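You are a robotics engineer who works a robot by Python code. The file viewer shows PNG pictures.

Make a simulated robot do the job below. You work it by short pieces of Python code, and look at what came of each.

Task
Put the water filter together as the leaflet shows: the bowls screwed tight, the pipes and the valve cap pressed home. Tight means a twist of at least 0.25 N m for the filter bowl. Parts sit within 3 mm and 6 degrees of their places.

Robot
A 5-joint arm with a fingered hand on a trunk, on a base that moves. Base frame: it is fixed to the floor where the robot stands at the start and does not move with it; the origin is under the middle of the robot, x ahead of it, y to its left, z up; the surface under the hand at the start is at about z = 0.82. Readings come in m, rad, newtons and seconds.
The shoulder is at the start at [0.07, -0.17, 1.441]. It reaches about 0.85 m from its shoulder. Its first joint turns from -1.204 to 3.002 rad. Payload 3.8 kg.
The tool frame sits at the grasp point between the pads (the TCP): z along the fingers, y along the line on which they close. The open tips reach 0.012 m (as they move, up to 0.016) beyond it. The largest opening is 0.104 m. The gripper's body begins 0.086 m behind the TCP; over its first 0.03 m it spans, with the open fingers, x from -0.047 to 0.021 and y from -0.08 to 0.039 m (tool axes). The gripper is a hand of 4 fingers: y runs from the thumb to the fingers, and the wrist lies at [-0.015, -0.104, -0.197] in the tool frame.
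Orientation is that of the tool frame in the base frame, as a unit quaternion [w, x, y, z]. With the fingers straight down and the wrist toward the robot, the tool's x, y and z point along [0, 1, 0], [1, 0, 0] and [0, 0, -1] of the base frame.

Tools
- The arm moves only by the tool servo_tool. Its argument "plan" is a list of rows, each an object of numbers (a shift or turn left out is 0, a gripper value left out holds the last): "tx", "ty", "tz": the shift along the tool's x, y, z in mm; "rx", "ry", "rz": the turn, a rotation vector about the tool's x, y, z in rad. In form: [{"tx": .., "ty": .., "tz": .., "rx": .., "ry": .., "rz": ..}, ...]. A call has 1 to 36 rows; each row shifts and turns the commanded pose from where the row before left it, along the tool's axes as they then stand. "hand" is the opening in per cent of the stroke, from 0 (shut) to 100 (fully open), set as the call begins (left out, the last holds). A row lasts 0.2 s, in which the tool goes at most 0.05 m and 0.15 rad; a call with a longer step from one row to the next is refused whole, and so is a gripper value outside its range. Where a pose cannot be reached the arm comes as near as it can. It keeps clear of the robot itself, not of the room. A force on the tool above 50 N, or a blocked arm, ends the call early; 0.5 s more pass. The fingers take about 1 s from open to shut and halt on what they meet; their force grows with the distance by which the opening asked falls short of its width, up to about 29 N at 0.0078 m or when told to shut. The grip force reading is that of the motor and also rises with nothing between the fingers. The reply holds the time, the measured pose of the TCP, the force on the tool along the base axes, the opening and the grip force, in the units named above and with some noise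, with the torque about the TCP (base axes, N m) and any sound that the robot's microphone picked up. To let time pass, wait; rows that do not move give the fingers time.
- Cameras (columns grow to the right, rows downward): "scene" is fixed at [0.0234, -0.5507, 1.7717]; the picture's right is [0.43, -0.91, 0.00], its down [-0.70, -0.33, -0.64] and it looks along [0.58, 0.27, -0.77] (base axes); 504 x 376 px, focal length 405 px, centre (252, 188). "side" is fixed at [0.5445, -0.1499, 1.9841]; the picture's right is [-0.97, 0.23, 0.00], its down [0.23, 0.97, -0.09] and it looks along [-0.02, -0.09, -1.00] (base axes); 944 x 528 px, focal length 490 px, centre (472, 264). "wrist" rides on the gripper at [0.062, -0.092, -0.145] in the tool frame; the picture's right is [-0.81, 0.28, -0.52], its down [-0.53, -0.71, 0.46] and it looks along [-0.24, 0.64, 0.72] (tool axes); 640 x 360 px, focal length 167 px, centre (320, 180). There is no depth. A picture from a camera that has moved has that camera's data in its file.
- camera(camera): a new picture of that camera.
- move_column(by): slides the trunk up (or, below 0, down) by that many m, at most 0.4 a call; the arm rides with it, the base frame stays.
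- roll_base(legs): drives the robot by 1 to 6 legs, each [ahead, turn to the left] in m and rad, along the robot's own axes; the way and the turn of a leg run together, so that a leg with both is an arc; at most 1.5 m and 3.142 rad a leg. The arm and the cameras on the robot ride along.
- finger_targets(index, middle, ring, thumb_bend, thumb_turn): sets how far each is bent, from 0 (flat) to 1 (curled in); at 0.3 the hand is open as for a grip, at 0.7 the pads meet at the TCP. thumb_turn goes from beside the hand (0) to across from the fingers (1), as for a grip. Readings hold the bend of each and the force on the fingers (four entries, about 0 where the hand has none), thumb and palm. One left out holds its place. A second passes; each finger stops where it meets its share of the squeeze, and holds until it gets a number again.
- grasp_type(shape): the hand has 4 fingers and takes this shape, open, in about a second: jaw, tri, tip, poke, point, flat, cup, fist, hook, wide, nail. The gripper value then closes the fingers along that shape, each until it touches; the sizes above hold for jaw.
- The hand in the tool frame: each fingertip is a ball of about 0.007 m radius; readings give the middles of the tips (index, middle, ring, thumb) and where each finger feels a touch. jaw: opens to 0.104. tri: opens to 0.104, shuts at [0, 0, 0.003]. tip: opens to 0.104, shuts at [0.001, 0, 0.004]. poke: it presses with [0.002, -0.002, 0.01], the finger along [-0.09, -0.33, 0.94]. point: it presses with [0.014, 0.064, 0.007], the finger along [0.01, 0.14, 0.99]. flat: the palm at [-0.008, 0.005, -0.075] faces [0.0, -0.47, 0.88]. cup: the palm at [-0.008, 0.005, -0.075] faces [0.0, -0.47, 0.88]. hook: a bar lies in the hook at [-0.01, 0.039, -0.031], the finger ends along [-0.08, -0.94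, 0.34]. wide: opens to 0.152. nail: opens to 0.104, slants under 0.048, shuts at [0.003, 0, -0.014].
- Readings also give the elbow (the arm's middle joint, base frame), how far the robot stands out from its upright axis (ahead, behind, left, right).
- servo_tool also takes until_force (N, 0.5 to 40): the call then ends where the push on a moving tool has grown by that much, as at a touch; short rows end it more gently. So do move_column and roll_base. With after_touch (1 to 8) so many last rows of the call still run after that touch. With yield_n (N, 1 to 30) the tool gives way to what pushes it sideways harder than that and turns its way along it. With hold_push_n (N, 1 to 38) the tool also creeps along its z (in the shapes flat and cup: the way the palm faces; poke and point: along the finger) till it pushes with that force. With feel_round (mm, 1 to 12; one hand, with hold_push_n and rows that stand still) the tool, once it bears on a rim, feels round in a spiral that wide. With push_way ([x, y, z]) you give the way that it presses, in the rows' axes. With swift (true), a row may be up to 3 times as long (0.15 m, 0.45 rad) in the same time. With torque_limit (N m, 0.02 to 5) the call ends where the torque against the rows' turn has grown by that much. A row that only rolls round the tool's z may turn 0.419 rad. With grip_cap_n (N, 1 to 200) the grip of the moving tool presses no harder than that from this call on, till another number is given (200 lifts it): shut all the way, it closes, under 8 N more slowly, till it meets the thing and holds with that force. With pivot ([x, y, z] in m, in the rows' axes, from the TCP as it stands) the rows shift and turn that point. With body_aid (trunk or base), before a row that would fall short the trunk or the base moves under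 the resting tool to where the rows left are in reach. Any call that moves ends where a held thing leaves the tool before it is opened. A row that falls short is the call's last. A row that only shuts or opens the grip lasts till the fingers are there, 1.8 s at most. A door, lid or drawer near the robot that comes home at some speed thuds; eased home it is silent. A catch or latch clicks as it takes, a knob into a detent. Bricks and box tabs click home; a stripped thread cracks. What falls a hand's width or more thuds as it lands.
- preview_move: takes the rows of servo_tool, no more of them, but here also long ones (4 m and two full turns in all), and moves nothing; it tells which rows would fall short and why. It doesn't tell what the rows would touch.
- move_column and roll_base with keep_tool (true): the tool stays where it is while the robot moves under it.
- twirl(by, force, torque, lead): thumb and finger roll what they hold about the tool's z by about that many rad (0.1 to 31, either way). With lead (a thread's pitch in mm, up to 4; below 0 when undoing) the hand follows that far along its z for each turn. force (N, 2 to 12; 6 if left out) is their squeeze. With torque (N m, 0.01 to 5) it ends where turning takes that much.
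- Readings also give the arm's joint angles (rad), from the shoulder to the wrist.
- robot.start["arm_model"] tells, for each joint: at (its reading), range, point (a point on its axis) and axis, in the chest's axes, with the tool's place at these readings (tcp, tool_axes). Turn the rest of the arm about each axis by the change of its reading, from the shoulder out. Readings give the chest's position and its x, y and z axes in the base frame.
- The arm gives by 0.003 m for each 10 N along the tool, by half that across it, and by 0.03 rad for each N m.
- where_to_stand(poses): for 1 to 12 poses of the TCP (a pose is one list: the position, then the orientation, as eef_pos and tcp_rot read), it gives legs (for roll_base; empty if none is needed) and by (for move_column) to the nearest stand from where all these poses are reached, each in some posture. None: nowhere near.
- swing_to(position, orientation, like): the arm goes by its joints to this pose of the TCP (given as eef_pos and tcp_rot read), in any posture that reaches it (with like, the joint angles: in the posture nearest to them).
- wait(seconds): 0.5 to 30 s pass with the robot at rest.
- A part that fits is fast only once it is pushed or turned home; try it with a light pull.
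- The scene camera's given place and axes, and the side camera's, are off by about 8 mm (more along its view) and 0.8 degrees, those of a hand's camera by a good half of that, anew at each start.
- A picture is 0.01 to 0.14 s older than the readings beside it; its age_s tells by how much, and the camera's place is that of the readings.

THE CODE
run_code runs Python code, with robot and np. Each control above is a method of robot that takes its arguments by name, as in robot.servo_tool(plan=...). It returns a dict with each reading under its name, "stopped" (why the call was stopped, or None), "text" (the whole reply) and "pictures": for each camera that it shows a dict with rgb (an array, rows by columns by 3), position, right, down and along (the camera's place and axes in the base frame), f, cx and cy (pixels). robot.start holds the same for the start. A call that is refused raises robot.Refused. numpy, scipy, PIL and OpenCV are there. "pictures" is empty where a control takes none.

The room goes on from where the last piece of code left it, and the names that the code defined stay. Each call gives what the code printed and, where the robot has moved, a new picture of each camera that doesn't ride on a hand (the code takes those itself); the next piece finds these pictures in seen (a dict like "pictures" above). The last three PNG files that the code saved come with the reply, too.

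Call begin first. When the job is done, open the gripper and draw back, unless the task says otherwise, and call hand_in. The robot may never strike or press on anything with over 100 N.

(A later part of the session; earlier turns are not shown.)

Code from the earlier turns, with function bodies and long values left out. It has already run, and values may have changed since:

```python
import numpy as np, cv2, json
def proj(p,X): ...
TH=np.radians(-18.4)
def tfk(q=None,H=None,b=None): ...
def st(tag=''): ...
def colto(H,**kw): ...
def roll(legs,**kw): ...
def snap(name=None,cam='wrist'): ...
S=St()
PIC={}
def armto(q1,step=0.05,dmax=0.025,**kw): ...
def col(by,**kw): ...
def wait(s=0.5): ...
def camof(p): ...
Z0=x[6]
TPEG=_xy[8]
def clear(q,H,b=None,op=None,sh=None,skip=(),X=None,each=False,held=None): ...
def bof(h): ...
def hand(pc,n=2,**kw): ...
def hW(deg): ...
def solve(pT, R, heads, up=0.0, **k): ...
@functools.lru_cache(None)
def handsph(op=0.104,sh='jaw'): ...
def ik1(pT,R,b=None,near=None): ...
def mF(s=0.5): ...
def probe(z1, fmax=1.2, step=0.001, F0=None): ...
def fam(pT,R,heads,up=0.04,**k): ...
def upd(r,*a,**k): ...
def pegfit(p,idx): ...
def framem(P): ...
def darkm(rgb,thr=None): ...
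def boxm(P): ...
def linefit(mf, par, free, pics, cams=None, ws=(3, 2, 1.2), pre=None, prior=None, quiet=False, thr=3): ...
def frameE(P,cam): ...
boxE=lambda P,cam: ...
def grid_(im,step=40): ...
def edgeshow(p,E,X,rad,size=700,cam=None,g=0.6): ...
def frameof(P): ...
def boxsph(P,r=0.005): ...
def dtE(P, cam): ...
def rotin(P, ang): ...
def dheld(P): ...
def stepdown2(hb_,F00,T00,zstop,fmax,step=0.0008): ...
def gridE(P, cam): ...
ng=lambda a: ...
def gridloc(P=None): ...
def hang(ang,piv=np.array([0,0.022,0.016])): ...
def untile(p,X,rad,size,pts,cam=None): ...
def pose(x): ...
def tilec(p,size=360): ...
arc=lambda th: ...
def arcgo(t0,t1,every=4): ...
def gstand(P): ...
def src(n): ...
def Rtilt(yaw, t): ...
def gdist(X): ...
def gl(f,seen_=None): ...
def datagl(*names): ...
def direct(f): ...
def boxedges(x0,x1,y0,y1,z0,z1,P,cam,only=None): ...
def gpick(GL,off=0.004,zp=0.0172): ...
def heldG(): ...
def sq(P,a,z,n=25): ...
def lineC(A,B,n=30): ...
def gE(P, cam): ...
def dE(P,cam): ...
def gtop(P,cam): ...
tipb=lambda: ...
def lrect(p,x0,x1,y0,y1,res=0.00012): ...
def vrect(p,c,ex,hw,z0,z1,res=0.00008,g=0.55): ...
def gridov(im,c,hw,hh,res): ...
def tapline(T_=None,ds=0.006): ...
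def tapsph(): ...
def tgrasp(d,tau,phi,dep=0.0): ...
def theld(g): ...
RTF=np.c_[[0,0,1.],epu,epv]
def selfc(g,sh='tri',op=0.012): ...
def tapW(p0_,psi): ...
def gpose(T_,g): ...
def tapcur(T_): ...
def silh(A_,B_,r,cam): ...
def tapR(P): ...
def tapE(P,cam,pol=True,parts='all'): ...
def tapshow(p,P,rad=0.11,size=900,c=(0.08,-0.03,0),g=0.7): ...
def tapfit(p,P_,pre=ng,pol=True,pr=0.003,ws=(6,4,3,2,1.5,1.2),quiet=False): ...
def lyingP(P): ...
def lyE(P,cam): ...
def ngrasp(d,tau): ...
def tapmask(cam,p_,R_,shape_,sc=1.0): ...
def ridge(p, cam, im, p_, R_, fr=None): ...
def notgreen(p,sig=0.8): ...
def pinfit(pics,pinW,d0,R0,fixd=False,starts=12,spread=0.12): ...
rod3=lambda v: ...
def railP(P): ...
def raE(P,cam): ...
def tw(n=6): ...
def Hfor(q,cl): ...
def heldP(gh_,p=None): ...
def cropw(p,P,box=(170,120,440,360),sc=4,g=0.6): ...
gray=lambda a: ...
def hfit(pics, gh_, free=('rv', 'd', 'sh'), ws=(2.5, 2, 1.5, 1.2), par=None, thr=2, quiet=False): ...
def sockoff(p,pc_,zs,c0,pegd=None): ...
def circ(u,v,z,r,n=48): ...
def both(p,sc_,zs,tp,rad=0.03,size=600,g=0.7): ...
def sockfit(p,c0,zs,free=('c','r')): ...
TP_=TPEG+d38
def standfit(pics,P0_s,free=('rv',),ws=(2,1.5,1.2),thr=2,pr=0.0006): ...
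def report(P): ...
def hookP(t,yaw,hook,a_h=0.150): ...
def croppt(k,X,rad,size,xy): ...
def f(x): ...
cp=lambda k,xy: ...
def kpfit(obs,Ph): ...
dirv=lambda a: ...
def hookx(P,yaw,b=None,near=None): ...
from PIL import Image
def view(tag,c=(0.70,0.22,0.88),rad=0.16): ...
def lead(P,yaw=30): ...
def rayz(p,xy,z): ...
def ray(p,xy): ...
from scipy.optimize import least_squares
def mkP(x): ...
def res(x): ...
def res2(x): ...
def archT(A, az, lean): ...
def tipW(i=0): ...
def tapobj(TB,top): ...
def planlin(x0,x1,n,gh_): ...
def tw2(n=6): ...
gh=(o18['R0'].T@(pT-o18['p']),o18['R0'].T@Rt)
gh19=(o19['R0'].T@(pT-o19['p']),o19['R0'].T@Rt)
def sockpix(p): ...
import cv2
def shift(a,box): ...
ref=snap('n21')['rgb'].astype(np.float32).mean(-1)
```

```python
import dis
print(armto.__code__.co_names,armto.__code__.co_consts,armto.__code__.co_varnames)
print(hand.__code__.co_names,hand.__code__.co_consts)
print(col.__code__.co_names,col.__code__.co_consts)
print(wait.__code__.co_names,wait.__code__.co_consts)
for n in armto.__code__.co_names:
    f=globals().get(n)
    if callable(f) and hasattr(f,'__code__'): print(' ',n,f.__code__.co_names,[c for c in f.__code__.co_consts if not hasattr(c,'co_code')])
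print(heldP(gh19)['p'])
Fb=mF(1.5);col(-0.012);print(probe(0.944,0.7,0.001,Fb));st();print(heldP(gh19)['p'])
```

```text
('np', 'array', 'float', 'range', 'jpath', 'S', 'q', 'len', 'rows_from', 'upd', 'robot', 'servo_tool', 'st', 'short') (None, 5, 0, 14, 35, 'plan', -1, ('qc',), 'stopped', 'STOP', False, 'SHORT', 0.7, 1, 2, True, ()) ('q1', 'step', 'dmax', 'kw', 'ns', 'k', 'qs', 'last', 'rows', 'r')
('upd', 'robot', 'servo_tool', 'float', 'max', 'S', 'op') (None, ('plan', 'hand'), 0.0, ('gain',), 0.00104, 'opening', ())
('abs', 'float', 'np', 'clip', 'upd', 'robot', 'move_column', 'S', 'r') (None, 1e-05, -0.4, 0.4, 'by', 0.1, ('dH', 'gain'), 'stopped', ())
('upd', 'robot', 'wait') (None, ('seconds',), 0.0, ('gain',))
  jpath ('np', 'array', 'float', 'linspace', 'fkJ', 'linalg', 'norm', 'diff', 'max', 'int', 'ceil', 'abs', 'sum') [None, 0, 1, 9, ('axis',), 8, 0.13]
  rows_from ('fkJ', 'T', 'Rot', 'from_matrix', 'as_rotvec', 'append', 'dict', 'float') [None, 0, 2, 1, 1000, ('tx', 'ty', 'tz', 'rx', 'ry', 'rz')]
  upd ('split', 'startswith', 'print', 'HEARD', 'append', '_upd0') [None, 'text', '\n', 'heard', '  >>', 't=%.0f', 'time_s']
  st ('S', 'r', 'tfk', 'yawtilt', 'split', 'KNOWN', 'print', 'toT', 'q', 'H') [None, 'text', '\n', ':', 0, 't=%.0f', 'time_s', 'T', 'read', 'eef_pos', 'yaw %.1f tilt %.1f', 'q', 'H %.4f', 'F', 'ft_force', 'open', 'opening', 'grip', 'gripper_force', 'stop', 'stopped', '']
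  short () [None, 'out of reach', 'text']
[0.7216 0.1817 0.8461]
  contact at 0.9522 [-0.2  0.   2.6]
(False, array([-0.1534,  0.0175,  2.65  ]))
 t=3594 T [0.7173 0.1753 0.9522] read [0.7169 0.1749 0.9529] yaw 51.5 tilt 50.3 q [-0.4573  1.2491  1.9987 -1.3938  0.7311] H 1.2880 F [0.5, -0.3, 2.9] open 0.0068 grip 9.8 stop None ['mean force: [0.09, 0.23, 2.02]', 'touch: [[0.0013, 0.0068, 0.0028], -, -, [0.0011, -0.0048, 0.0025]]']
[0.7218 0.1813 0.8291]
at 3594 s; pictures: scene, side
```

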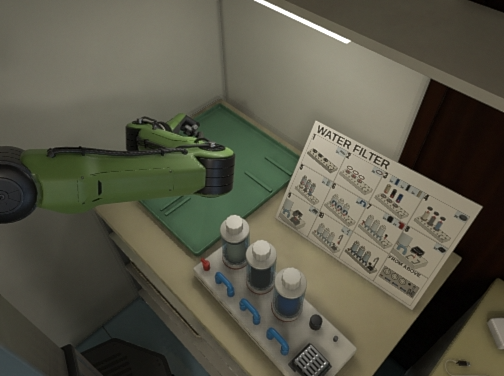

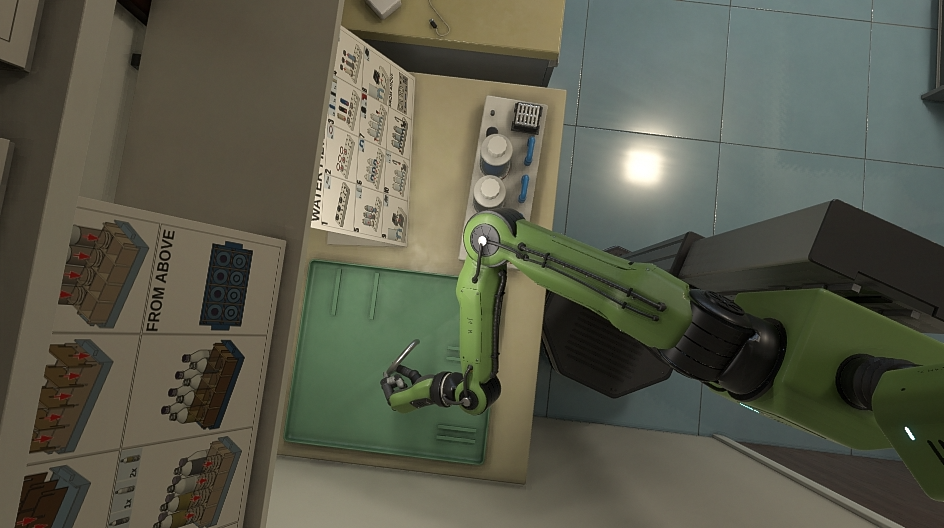

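```python
col(0.0004);hand(0,8,grip_cap_n=12.5);wait(2);print(S.r['finger forces'],S.r['bend'],mF()-Fb)
r=robot.finger_targets(ring=1.0);upd(r,0.0,gain=0.0) if False else None
print(r['text'])
for i in range(5):
    r=wait(1.0);print(r['time_s'],r['opening'],r['gripper_force'],r['finger forces'],r.get('touch'),r['bend'],r.get('shape'))
```

```text
[11.7, 0.1, 0.1, 0.1, 11.5, 0.0] [0.66, 1.0, 1.0, 0.68, 1.0] [0.1329 0.1391 2.25  ]
time_s: 3599.4
eef_pos: [0.7355, -0.0604, 0.9532]
tcp_rot: [0.383, 0.439, 0.791, -0.185]
ft_force: [-0.1, 0.6, 1.0]
mean force: [-0.17, -0.11, 1.7]
torque: [0.02, 0.0, 0.01]
opening: 0.006
gripper_force: 11.2
shape: fingers
bend: [0.66, 1.0, 1.0, 0.68, 1.0]
finger forces: [11.7, 0.1, 0.0, 0.0, 11.6, 0.0]
fingertips: [[0.001, 0.0111, 0.004], [-0.0083, -0.0022, -0.0589], [-0.0245, -0.0089, -0.0636], [-0.0006, -0.0097, 0.0024]]
touch: [[0.0015, 0.0077, 0.0031], -, -, [0.0007, -0.0045, 0.0011]]
joint angles: [-0.459, 1.251, 0.0, 2.0, 0.0, -1.396, 0.733]
elbow: [0.4763, -0.2529, 1.181]
trunk travel left (down, up): [-0.741, 0.199]
robot x, y, heading: [0.0565, 0.0084, 0.898]
stands out: [0.423, 0.272, 0.309, 0.593]
chest position: [0.0582, 0.0126, 1.2877]
chest axes: [[0.621, 0.7838, 0.0001], [-0.7838, 0.621, 0.0001], [0.0, -0.0001, 1.0]]
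3600.4 0.006 12.3 [11.7, 0.0, 0.0, 0.0, 11.6, 0.0] [[0.0008, 0.0069, 0.0032], None, None, [0.0008, -0.0044, 0.0028]] [0.66, 1.0, 1.0, 0.68, 1.0] fingers
3601.4 0.006 11.8 [11.7, 0.0, 0.0, 0.1, 11.6, 0.0] [[0.0004, 0.0072, 0.0028], None, None, [0.0009, -0.0046, 0.0017]] [0.66, 1.0, 1.0, 0.68, 1.0] fingers
3602.4 0.006 11.7 [11.7, 0.1, 0.0, 0.0, 11.7, 0.0] [[0.0015, 0.0067, 0.003], None, None, [0.0011, -0.0057, 0.0021]] [0.66, 1.0, 1.0, 0.68, 1.0] fingers
3603.4 0.006 11.4 [11.7, 0.1, 0.1, 0.0, 11.5, 0.0] [[0.0009, 0.0067, 0.0028], None, None, [0.0011, -0.0047, 0.0016]] [0.66, 1.0, 1.0, 0.68, 1.0] fingers
3604.4 0.006 11.8 [11.6, 0.1, 0.0, 0.1, 11.6, 0.0] [[0.0008, 0.0075, 0.0031], None, None, [0.0002, -0.0053, 0.0024]] [0.66, 1.0, 1.0, 0.68, 1.0] fingers
at 3604 s; pictures: scene, side
```

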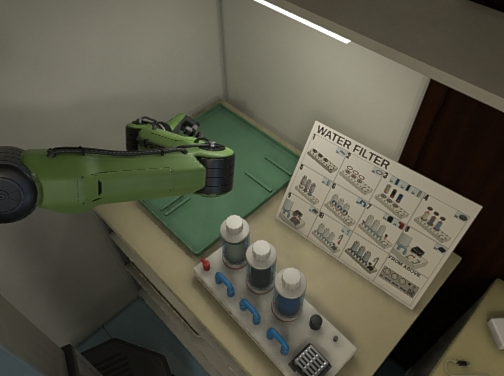

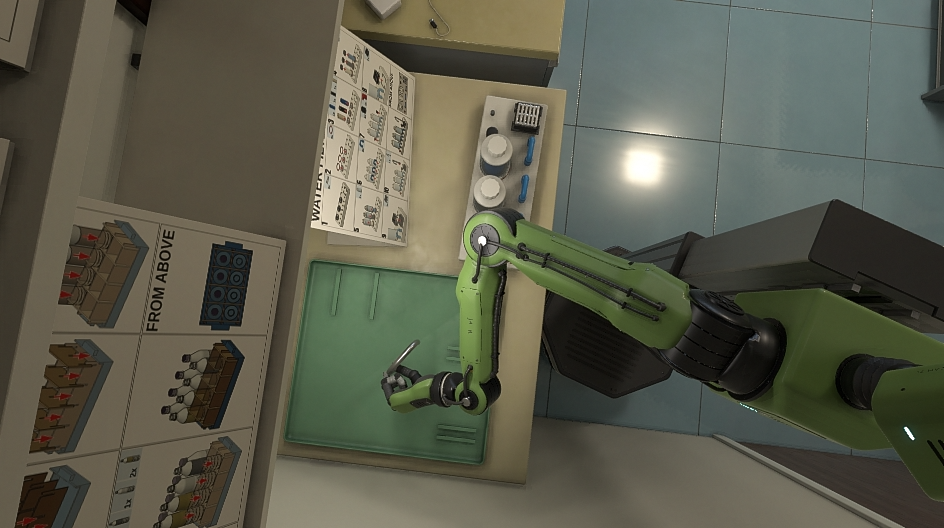

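```python
col(0.007);wait(1);print(S.sh,S.op)
ref=snap('n22')['rgb'].astype(np.float32).mean(-1)
for i in range(20):
    r=wait(3.0);a=snap()['rgb'].astype(np.float32).mean(-1)
    print(r['time_s'],r['opening'],r['gripper_force'],r['finger forces'][0],r['touch'][0],r['touch'][3],shift(a,(208,176,245,204)),shift(a,(272,278,320,318)))
    if r['finger forces'][4]<4: break
```

```text
tip 0.0065
3609.1 0.0062 11.2 11.2 [0.001, 0.0074, 0.0033] [0.0013, -0.0047, 0.0029] [0.0, 0.0] [0.0, 0.0]
3612.1 0.0062 11.2 11.3 [0.0017, 0.0066, 0.0032] [0.0011, -0.0057, 0.0033] [0.0, 0.0] [0.0, 0.0]
3615.1 0.0062 11.2 11.3 [0.0009, 0.0064, 0.003] [0.0008, -0.005, 0.0023] [0.0, 0.0] [0.0, 0.0]
3618.1 0.0062 11.6 11.3 [0.0011, 0.0073, 0.0027] [0.0005, -0.0056, 0.0029] [0.0, 0.0] [0.0, 0.0]
3621.1 0.0062 11.6 11.3 [0.0012, 0.0069, 0.0032] [0.001, -0.0049, 0.0031] [0.0, 0.0] [0.0, 0.0]
3624.1 0.0062 11.2 11.2 [0.0008, 0.007, 0.0033] [0.0012, -0.0046, 0.003] [0.0, 0.0] [0.0, 0.0]
3627.1 0.0062 10.9 11.2 [0.0011, 0.0073, 0.0036] [0.0014, -0.0047, 0.0026] [0.0, 0.0] [0.0, 0.0]
3630.1 0.0062 11.5 11.3 [0.0008, 0.0067, 0.0027] [0.0014, -0.0054, 0.0031] [0.0, 0.0] [0.0, 0.0]
3633.1 0.0062 11.2 11.4 [0.0007, 0.0066, 0.0023] [0.0008, -0.0042, 0.0024] [0.0, 0.0] [0.0, 0.0]
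3636.1 0.0062 11.7 11.3 [0.0012, 0.0073, 0.0032] [0.0016, -0.0048, 0.0024] [0.0, 0.0] [0.0, 0.0]
3639.1 0.0062 10.8 11.2 [0.001, 0.0083, 0.003] [0.0014, -0.0051, 0.0029] [0.0, 0.0] [0.0, 0.0]
3642.1 0.0062 11.3 11.3 [0.0011, 0.0065, 0.0021] [0.0008, -0.0046, 0.0031] [0.0, 0.0] [0.0, 0.0]
3645.1 0.0062 11.3 11.3 [0.0003, 0.007, 0.0032] [0.0006, -0.0048, 0.0033] [0.0, 0.0] [0.0, 0.0]
3648.1 0.0062 11.4 11.3 [0.0009, 0.0069, 0.0025] [0.0014, -0.0051, 0.0031] [0.0, 0.0] [0.0, 0.0]
3651.1 0.0062 11.3 11.2 [0.0011, 0.0069, 0.0023] [0.001, -0.0052, 0.0036] [0.0, 0.0] [0.0, 0.0]
3654.1 0.0062 11.8 11.3 [0.0018, 0.0066, 0.0037] [0.0014, -0.0055, 0.0034] [0.0, 0.0] [0.0, 0.0]
3657.1 0.0062 11.4 11.3 [0.0012, 0.0076, 0.0023] [0.0012, -0.0053, 0.0027] [0.0, 0.0] [0.0, 0.0]
3660.1 0.0062 11.4 11.4 [0.0011, 0.008, 0.0035] [0.0013, -0.0045, 0.0034] [0.0, 0.0] [0.0, 0.0]
3663.1 0.0062 11.6 11.4 [0.001, 0.007, 0.0034] [0.002, -0.0053, 0.0036] [0.0, 0.0] [0.0, 0.0]
3666.1 0.0062 11.3 11.4 [0.0009, 0.0071, 0.0026] [0.0011, -0.0047, 0.0028] [0.0, 0.0] [0.0, 0.0]
at 3666 s; pictures: scene, side
```

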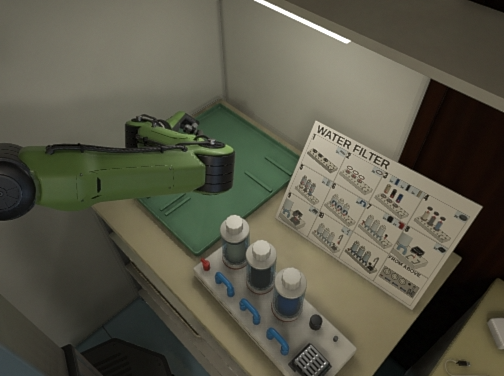

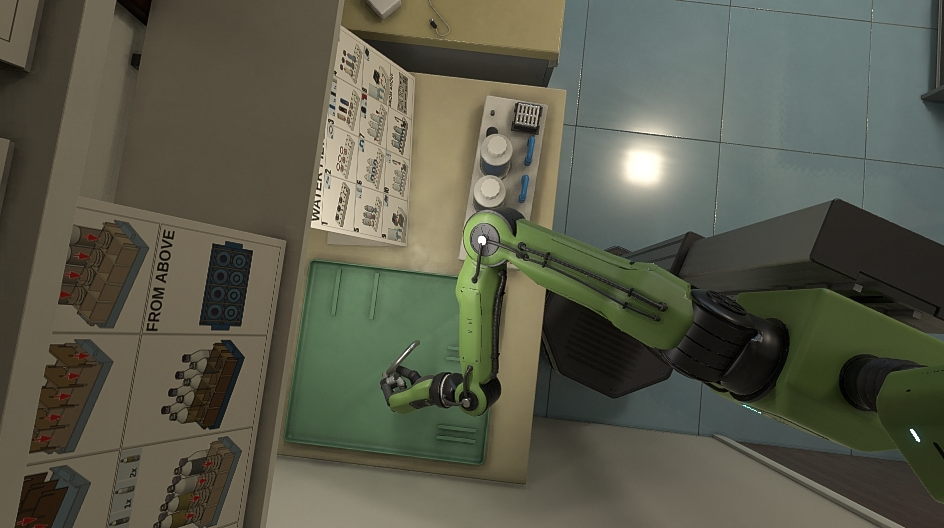

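```python
PINT=np.array([0.0011,0.001,0.0029])
def ghfrom(R0,d,p=None):
    pT_,R_=tfk() if p is None else tfk(p['q'],p['H'],p['b']);p0_=pT_+R_@PINT-R0[:,0]*d;return (R0.T@(pT_-p0_),R0.T@R_)
def avgsnap(name,cam='wrist',n=4):
    L=[snap(name,cam) for i in range(n)];p=L[-1];p['rgb']=np.mean([l['rgb'].astype(float) for l in L],0).round().astype(np.uint8);PIC[name]=p;return p
p=avgsnap('n23');ps=avgsnap('n23s','side');pT,Rt=tfk()
o23=pinfit([p,ps],pT+Rt@PINT,0.124,Rt@gh[1].T,starts=3,spread=0.05);print(o23['R0'].round(3))
g_=ghfrom(o23['R0'],0.124)
P23,gh23=hfit([p],g_,free=('rv',));print(P23['R0'].round(3),P23['p'])
P23b,gh23b=hfit([p,ps],g_,free=('rv',));print(P23b['R0'].round(3),P23b['p'])
Image.fromarray(np.hstack([cropw(p,P23b,sc=3.5),cv2.resize(tapshow(ps,P23b,0.11,900),(840,840))])).save('a.png')
```

```text
Traceback (most recent call last):
  File "code281", line 19, in pinfit
    C=[camof(p) for p in pics];FRs=[freefn(p) if 'q' in p else None for p in pics];rs=np.random.RandomState(1);best=None
                                    ~~~~~~^^^
  File "code36", line 12, in freefn
    m=np.pad(1-handmask(p),1);p['free']=(edt(m)-edt(1-m))[1:-1,1:-1]
               ~~~~~~~~^^^
  File "code36", line 6, in handmask
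    m=_mb.copy();c=wcam(np.zeros(3),np.eye(3));hs=handsph(round(max(0.0,p['r']['opening']),3),p['r']['shape'])
                                                  ~~~~~~~^^^^^^^^^^^^^^^^^^^^^^^^^^^^^^^^^^^^^^^^^^^^^^^^^^^^^
  File "code35", line 5, in handsph
    xs={'jaw':[(0.006,0.008),(-0.011,-0.012),(-0.028,-0.033)],'tri':[(0.008,0.008),(-0.009,-0.012)],'tip':[(0.0,0.008)],'nail':[(0.0,0.008)]}[sh]
       ~~~~~~~~~~~~~~~~~~~~~~~~~~~~~~~~~~~~~~~~~~~~~~~~~~~~~~~~~~~~~~~~~~~~~~~~~~~~~~~~~~~~~~~~~~~~~~~~~~~~~~~~~~~~~~~~~~~~~~~~~~~~~~~~~~~~~~^^^^
KeyError: 'fingers'
at 3666 s; pictures: none, as the robot has not moved
```

```python
if '_handsph0' not in globals():
    _handsph0=handsph
    def handsph(op,sh,*a,**k): return _handsph0(op,'tip' if sh=='fingers' else sh,*a,**k)
o23=pinfit([p,ps],pT+Rt@PINT,0.124,Rt@gh[1].T,starts=3,spread=0.05);print(o23['R0'].round(3))
g_=ghfrom(o23['R0'],0.124)
P23,gh23=hfit([p],g_,free=('rv',));print(P23['R0'].round(3),P23['p'])
P23b,gh23b=hfit([p,ps],g_,free=('rv',));print(P23b['R0'].round(3),P23b['p'])
Image.fromarray(np.hstack([cropw(p,P23b,sc=3.5),cv2.resize(tapshow(ps,P23b,0.11,900),(840,840))])).save('a.png')
```

```text
score 14.3 d 0.1234 shift [ 0.0007 -0.      0.0001] rot [-3.1 -0.8  3.1]
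[[-0.016  0.593 -0.805]
 [ 0.052  0.804  0.592]
 [ 0.999 -0.033 -0.044]]
linefit n 36 med 0.60 {'rv': [-0.0315, 0.0648, -0.0068]}
[[ 0.049  0.595 -0.802]
 [ 0.083  0.798  0.597]
 [ 0.995 -0.096 -0.01 ]] [0.7129 0.1647 0.8336]
linefit n 53 med 0.41 {'rv': [-0.0315, 0.0536, -0.0039]}
[[ 0.038  0.593 -0.804]
 [ 0.084  0.8    0.594]
 [ 0.996 -0.09  -0.019]] [0.7143 0.1647 0.8335]
at 3666 s; pictures: a.png
```

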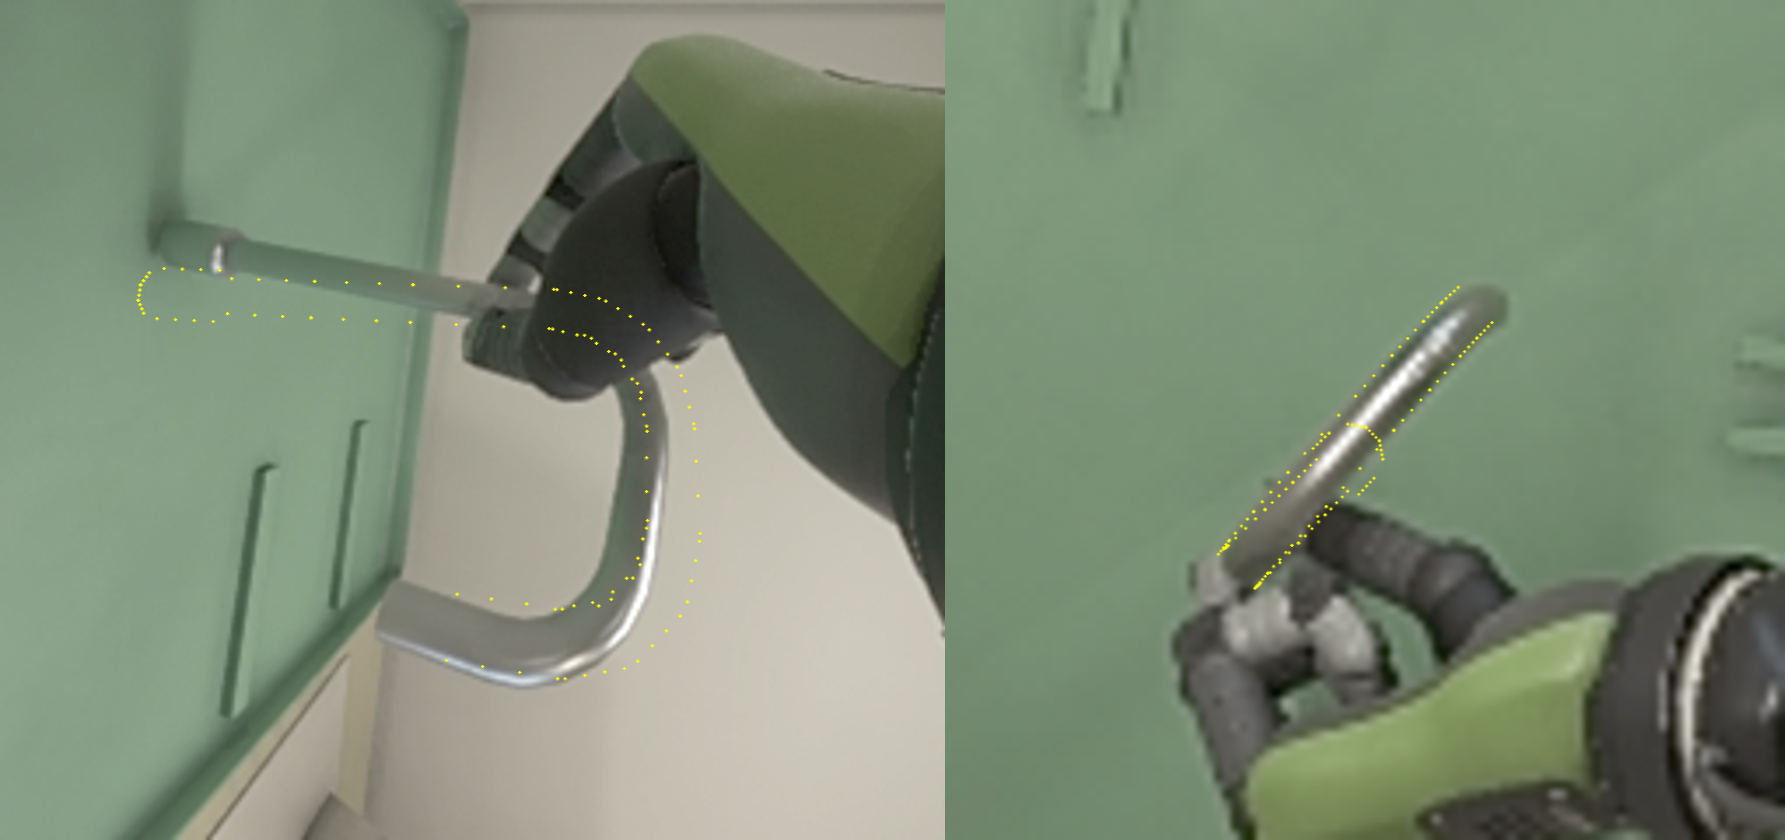

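```python
def kp_pin(obs,R0,d):
    def f(x):
        R_=rod3(x[:3])@R0;r=[]
        for k,a,uv in obs:
            pp_=tfk(pref['q'],pref['H'],pref['b']);p0_=pp_[0]+pp_[1]@PINT-R_[:,0]*d
            r+=list(proj(camof(k),[p0_+R_@np.array(a)])[0]-uv)
        return np.array(r)
    s_=least_squares(f,np.zeros(3),x_scale=0.01);print(s_.fun.round(1));return rod3(s_.x)@R0
pref=p
R0_=kp_pin([(p,(0,0,0),(218.5,188.8)),(p,(0.0245,0,0),(235.1,191.7)),(p,(0.125,-0.082,0),(280.6,293.4))],Rt@gh[1].T,0.124);print(R0_.round(3))
g_=ghfrom(R0_,0.124)
P23,gh23=hfit([p],g_,free=('rv',));print(P23['R0'].round(3),P23['p'])
P23b,gh23b=hfit([p,ps],g_,free=('rv',));print(P23b['R0'].round(3),P23b['p'])
P23c,gh23c=hfit([p,ps],g_,free=('rv','d','sh'));print(P23c['R0'].round(3),P23c['p'])
Image.fromarray(np.hstack([cropw(p,P23b,sc=3.5),cv2.resize(tapshow(ps,P23b,0.11,900),(840,840))])).save('a.png')
```

```text
[ 0.2 -0.2  0.   0.1  0.3 -0.3]
[[ 0.016  0.672 -0.74 ]
 [-0.065  0.739  0.67 ]
 [ 0.998  0.038  0.056]]
linefit n 135 med 0.21 {'rv': [-0.0035, -0.0505, 0.0384]}
[[-0.032  0.641 -0.767]
 [-0.062  0.765  0.641]
 [ 0.998  0.068  0.015]] [0.723  0.1828 0.8333]
linefit n 152 med 0.27 {'rv': [-0.0036, -0.0506, 0.0375]}
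[[-0.032  0.641 -0.767]
 [-0.062  0.764  0.642]
 [ 0.998  0.068  0.015]] [0.723  0.1828 0.8333]
linefit n 159 med 0.20 {'rv': [-0.0127, -0.0703, 0.2063], 'd': 0.1244, 'sh': [0.0009, 0.0003, -0.0]}
[[-0.042  0.503 -0.864]
 [-0.055  0.862  0.504]
 [ 0.998  0.069 -0.009]] [0.7251 0.1823 0.8328]
at 3666 s; pictures: a.png
```

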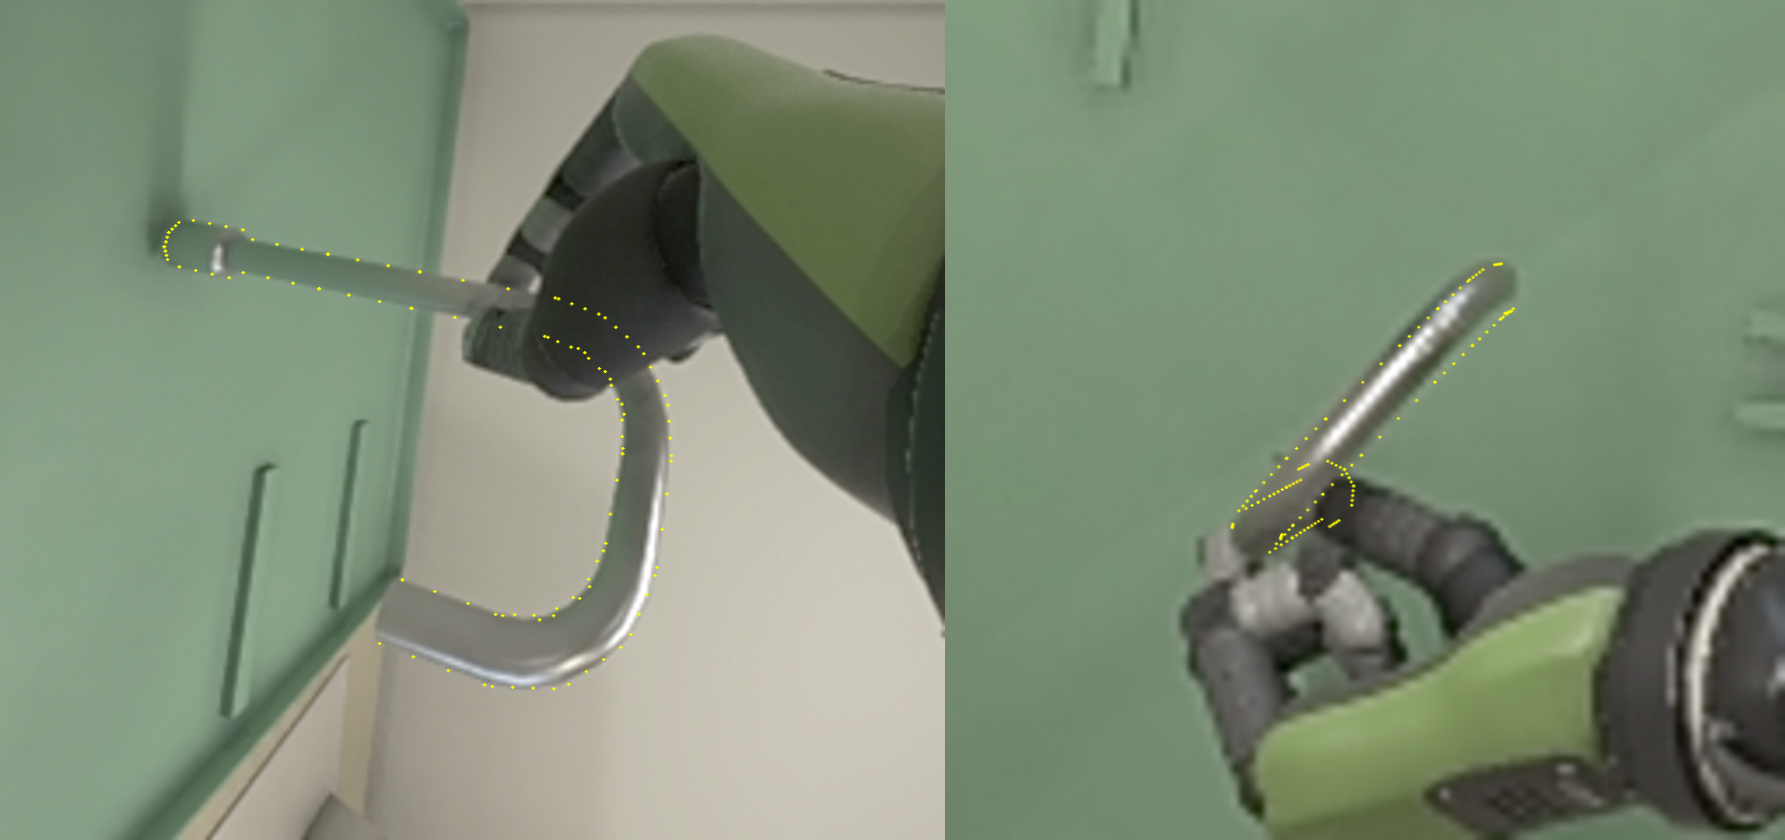

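```python
gh=gh23b;S.held=theld(gh)
pTF2=np.r_[TP_,Z0]
pp,R=gpose((pTF2,RTF),gh);fam(pp,R,range(8,26,3),0.06,skip=('peg8','plate'))
xp=solve(pp,R,[15],0.06,skip=('peg8','plate'))[0][2]
col(0.025);print([clear(S.q+(xp[:5]-S.q)*t,S.H) for t in (0,0.5,1)])
assert armto(xp[:5],step=0.03,dmax=0.006);wait(1);st();print(S.r['finger forces'],S.r['shape'])
p=avgsnap('n24');a=p['rgb'].astype(np.float32).mean(-1);print(shift(a,(208,176,245,204)),shift(a,(272,278,320,318)))
ps=avgsnap('n24s','side');P24,gh24=hfit([p,ps],gh,free=('rv',));print(P24['R0'].round(3),P24['p'])
for H_ in (1.44,1.475):
    print(H_,[(h,)+clear(xp[:5],H_,bof(hW(h))) for h in range(70,12,-7)])
Image.fromarray(np.hstack([cropw(p,P24,sc=3.5),cv2.resize(tapshow(ps,P24,0.11,900),(840,840))])).save('a.png')
```

```text
head 8 [-0.05  0.97  2.04 -1.54  0.16  1.27] jm 0.47 0.024 b2k
   head 11 [-0.2   1.05  2.01 -1.47  0.34  1.3 ] jm 0.51 0.024 b2k
   head 14 [-0.34  1.13  1.97 -1.41  0.51  1.33] jm 0.54 0.024 b2k
   head 17 [-0.47  1.2   1.94 -1.37  0.68  1.35] jm 0.58 0.024 b2k
   head 20 [-0.61  1.26  1.9  -1.33  0.85  1.37] jm 0.55 0.024 b2k
   head 23 [-0.73  1.32  1.87 -1.3   1.    1.39] jm 0.42 0.024 b2k
[(0.024, 'floor'), (0.0175, 'floor'), (0.0106, 'floor')]
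 t=3670 T [0.7158 0.1753 0.9716] read [0.7159 0.1747 0.9715] yaw 52.1 tilt 51.1 q [-0.3841  1.1541  1.962  -1.3971  0.5658] H 1.3204 F [0.3, -0.1, -1.2] open 0.0062 grip 11.3 stop None ['mean force: [0.04, 0.51, -0.67]', 'touch: [[0.0005, 0.0068, 0.0037], -, -, [0.0015, -0.0047, 0.0031]]']
[11.4, 0.0, 0.1, 0.0, 11.5, 0.0] fingers
[0.0, 0.0] [-7.25, -2.25]
linefit n 154 med 0.29 {'rv': [0.0013, -0.0005, -0.0034]}
[[-0.001  0.637 -0.771]
 [-0.001  0.771  0.637]
 [ 1.     0.001 -0.   ]] [0.7176 0.1752 0.8449]
1.44 [(70, 0.1302, 'floor'), (63, 0.1302, 'floor'), (56, 0.1173, 'leaf'), (49, 0.0643, 'leaf'), (42, 0.0764, 'leaf'), (35, 0.084, 'b1k'), (28, 0.0617, 'b2'), (21, 0.0493, 'b2'), (14, 0.077, 'dtray')]
1.475 [(70, 0.1611, 'shelf'), (63, 0.1542, 'shelf'), (56, 0.1257, 'leaf'), (49, 0.08, 'leaf'), (42, 0.0933, 'leaf'), (35, 0.0934, 'b1'), (28, 0.0629, 'b2'), (21, 0.0507, 'b2'), (14, 0.0924, 'b2')]
at 3670 s; pictures: scene, side, a.png
```

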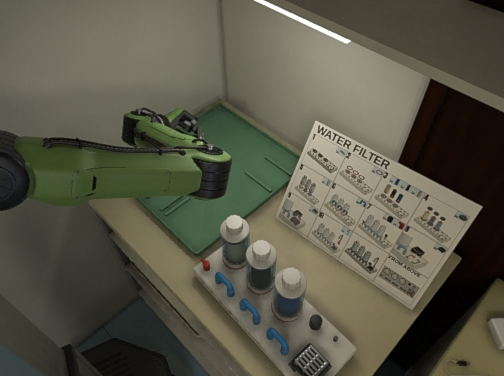

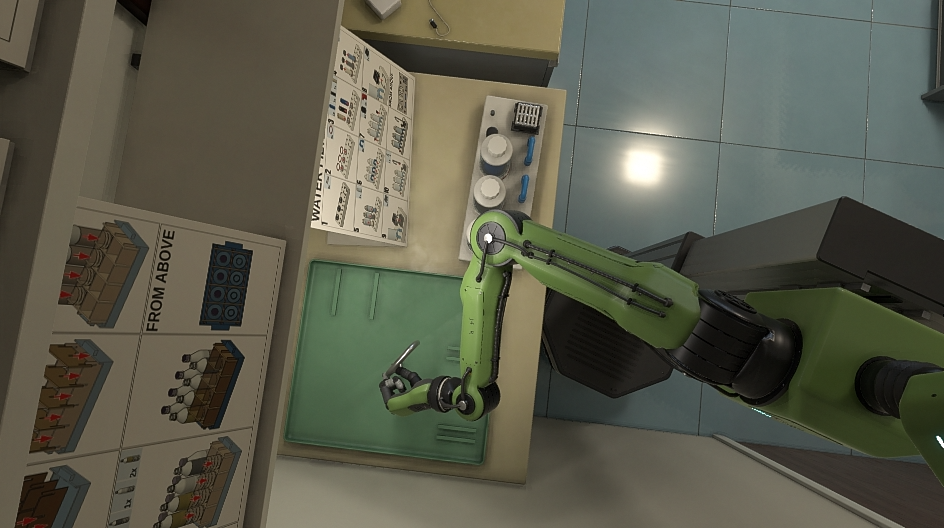

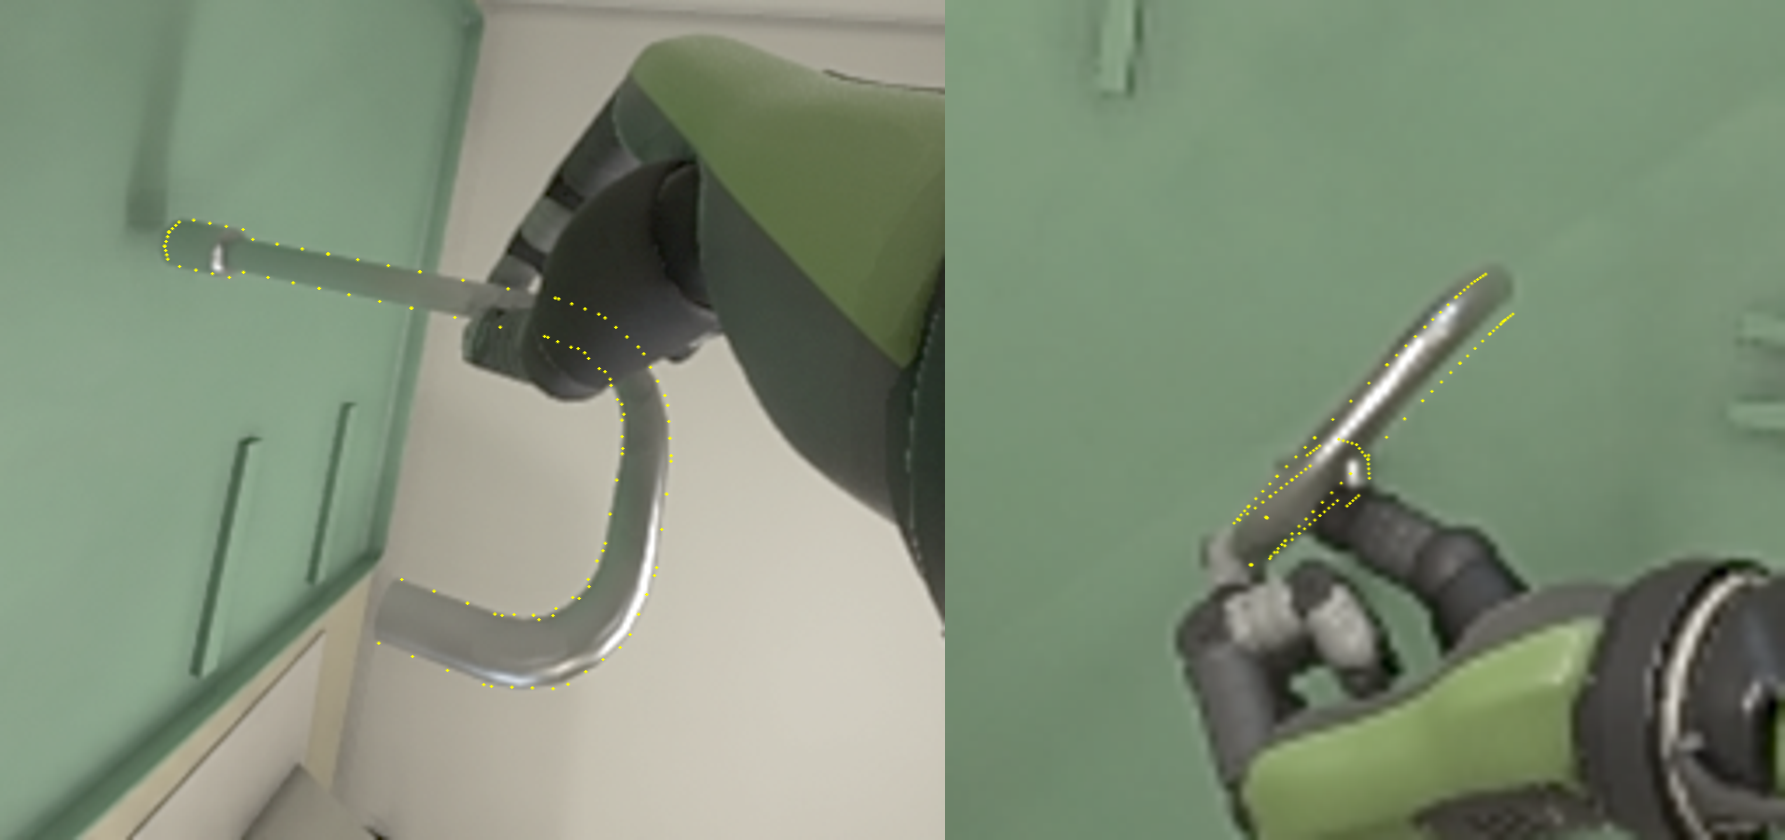

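```python
gh=gh24;S.held=theld(gh)
colto(1.475);assert S.r['finger forces'][4]>8
r=roll([[0,float(hW(15)-S.b[2])]]);st();print(np.degrees(S.b[2]-TH),S.r['finger forces']);assert S.r['finger forces'][4]>8
pp,R=gpose((pTF2,RTF),gh);x=ik1(pp+[0,0,0.045],R);print(x.round(3),clear(x[:5],x[5],each=True))
assert armto(x[:5],step=0.03,dmax=0.006);colto(x[5],until_force=2.5);wait(1.5);st();print(S.r['fingertips'],S.r['finger forces'])
p=avgsnap('n25');ps=avgsnap('n25s','side');pc_=avgsnap('n25c','scene')
P25,gh25=hfit([p],gh,free=('rv',));print(P25['R0'].round(3),P25['p']-np.r_[TP_,Z0])
d25,m25=pegfit(p,[8]);print(TPEG+d25,TP_)
Image.fromarray(cropw(p,P25,sc=4)).save('a.png')
Image.fromarray(np.hstack([tapshow(k,P25,0.12,900) for k in (ps,pc_)])).save('b.png')
```

```text
t=3675 T [ 0.5593 -0.421   1.1261] read [ 0.5587 -0.4213  1.1259] yaw -2.0 tilt 51.1 q [-0.385   1.1542  1.9622 -1.3973  0.5651] H 1.4750 F [0.0, -0.2, -0.1] open 0.0061 grip 10.9 stop None ['touch: [[0.001, 0.0069, 0.0027], -, -, [0.0014, -0.0053, 0.0024]]']
15.964204320020775 [11.3, 0.0, 0.0, 0.0, 11.3, 0.0]
[-0.433  1.18   1.948 -1.375  0.624  1.389] {'peg8': 0.0227, 'vcap': 0.0347, 'plate': 0.0362, 'dtray': 0.0428, 'peg7': 0.0483}
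 t=3683 T [ 0.5523 -0.4307  1.0321] read [ 0.5531 -0.4296  1.0313] yaw -2.6 tilt 51.1 q [-0.4337  1.1811  1.9483 -1.3734  0.6243] H 1.3885 F [0.7, -0.8, -0.7] open 0.0061 grip 11.2 stop None ['mean force: [-0.1, 0.06, -0.61]', 'touch: [[0.0009, 0.0067, 0.0027], -, -, [0.0013, -0.0055, 0.0039]]']
[[0.001, 0.0111, 0.004], [-0.0083, -0.0022, -0.0589], [-0.0245, -0.0089, -0.0636], [0.0009, -0.0099, 0.0035]] [11.2, 0.0, 0.0, 0.0, 11.2, 0.1]
linefit n 132 med 0.29 {'rv': [0.0001, -0.0014, 0.0117]}
[[-0.002  0.998  0.062]
 [-0.    -0.062  0.998]
 [ 1.     0.002  0.   ]] [ 0.0007 -0.0005  0.0449]
fit n 17 med 0.06 inl 1.00 {'d': [0.0004, 0.0006]}
[ 0.5538 -0.4319] [ 0.5526 -0.4319]
at 3683 s; pictures: scene, side, a.png, b.png
```

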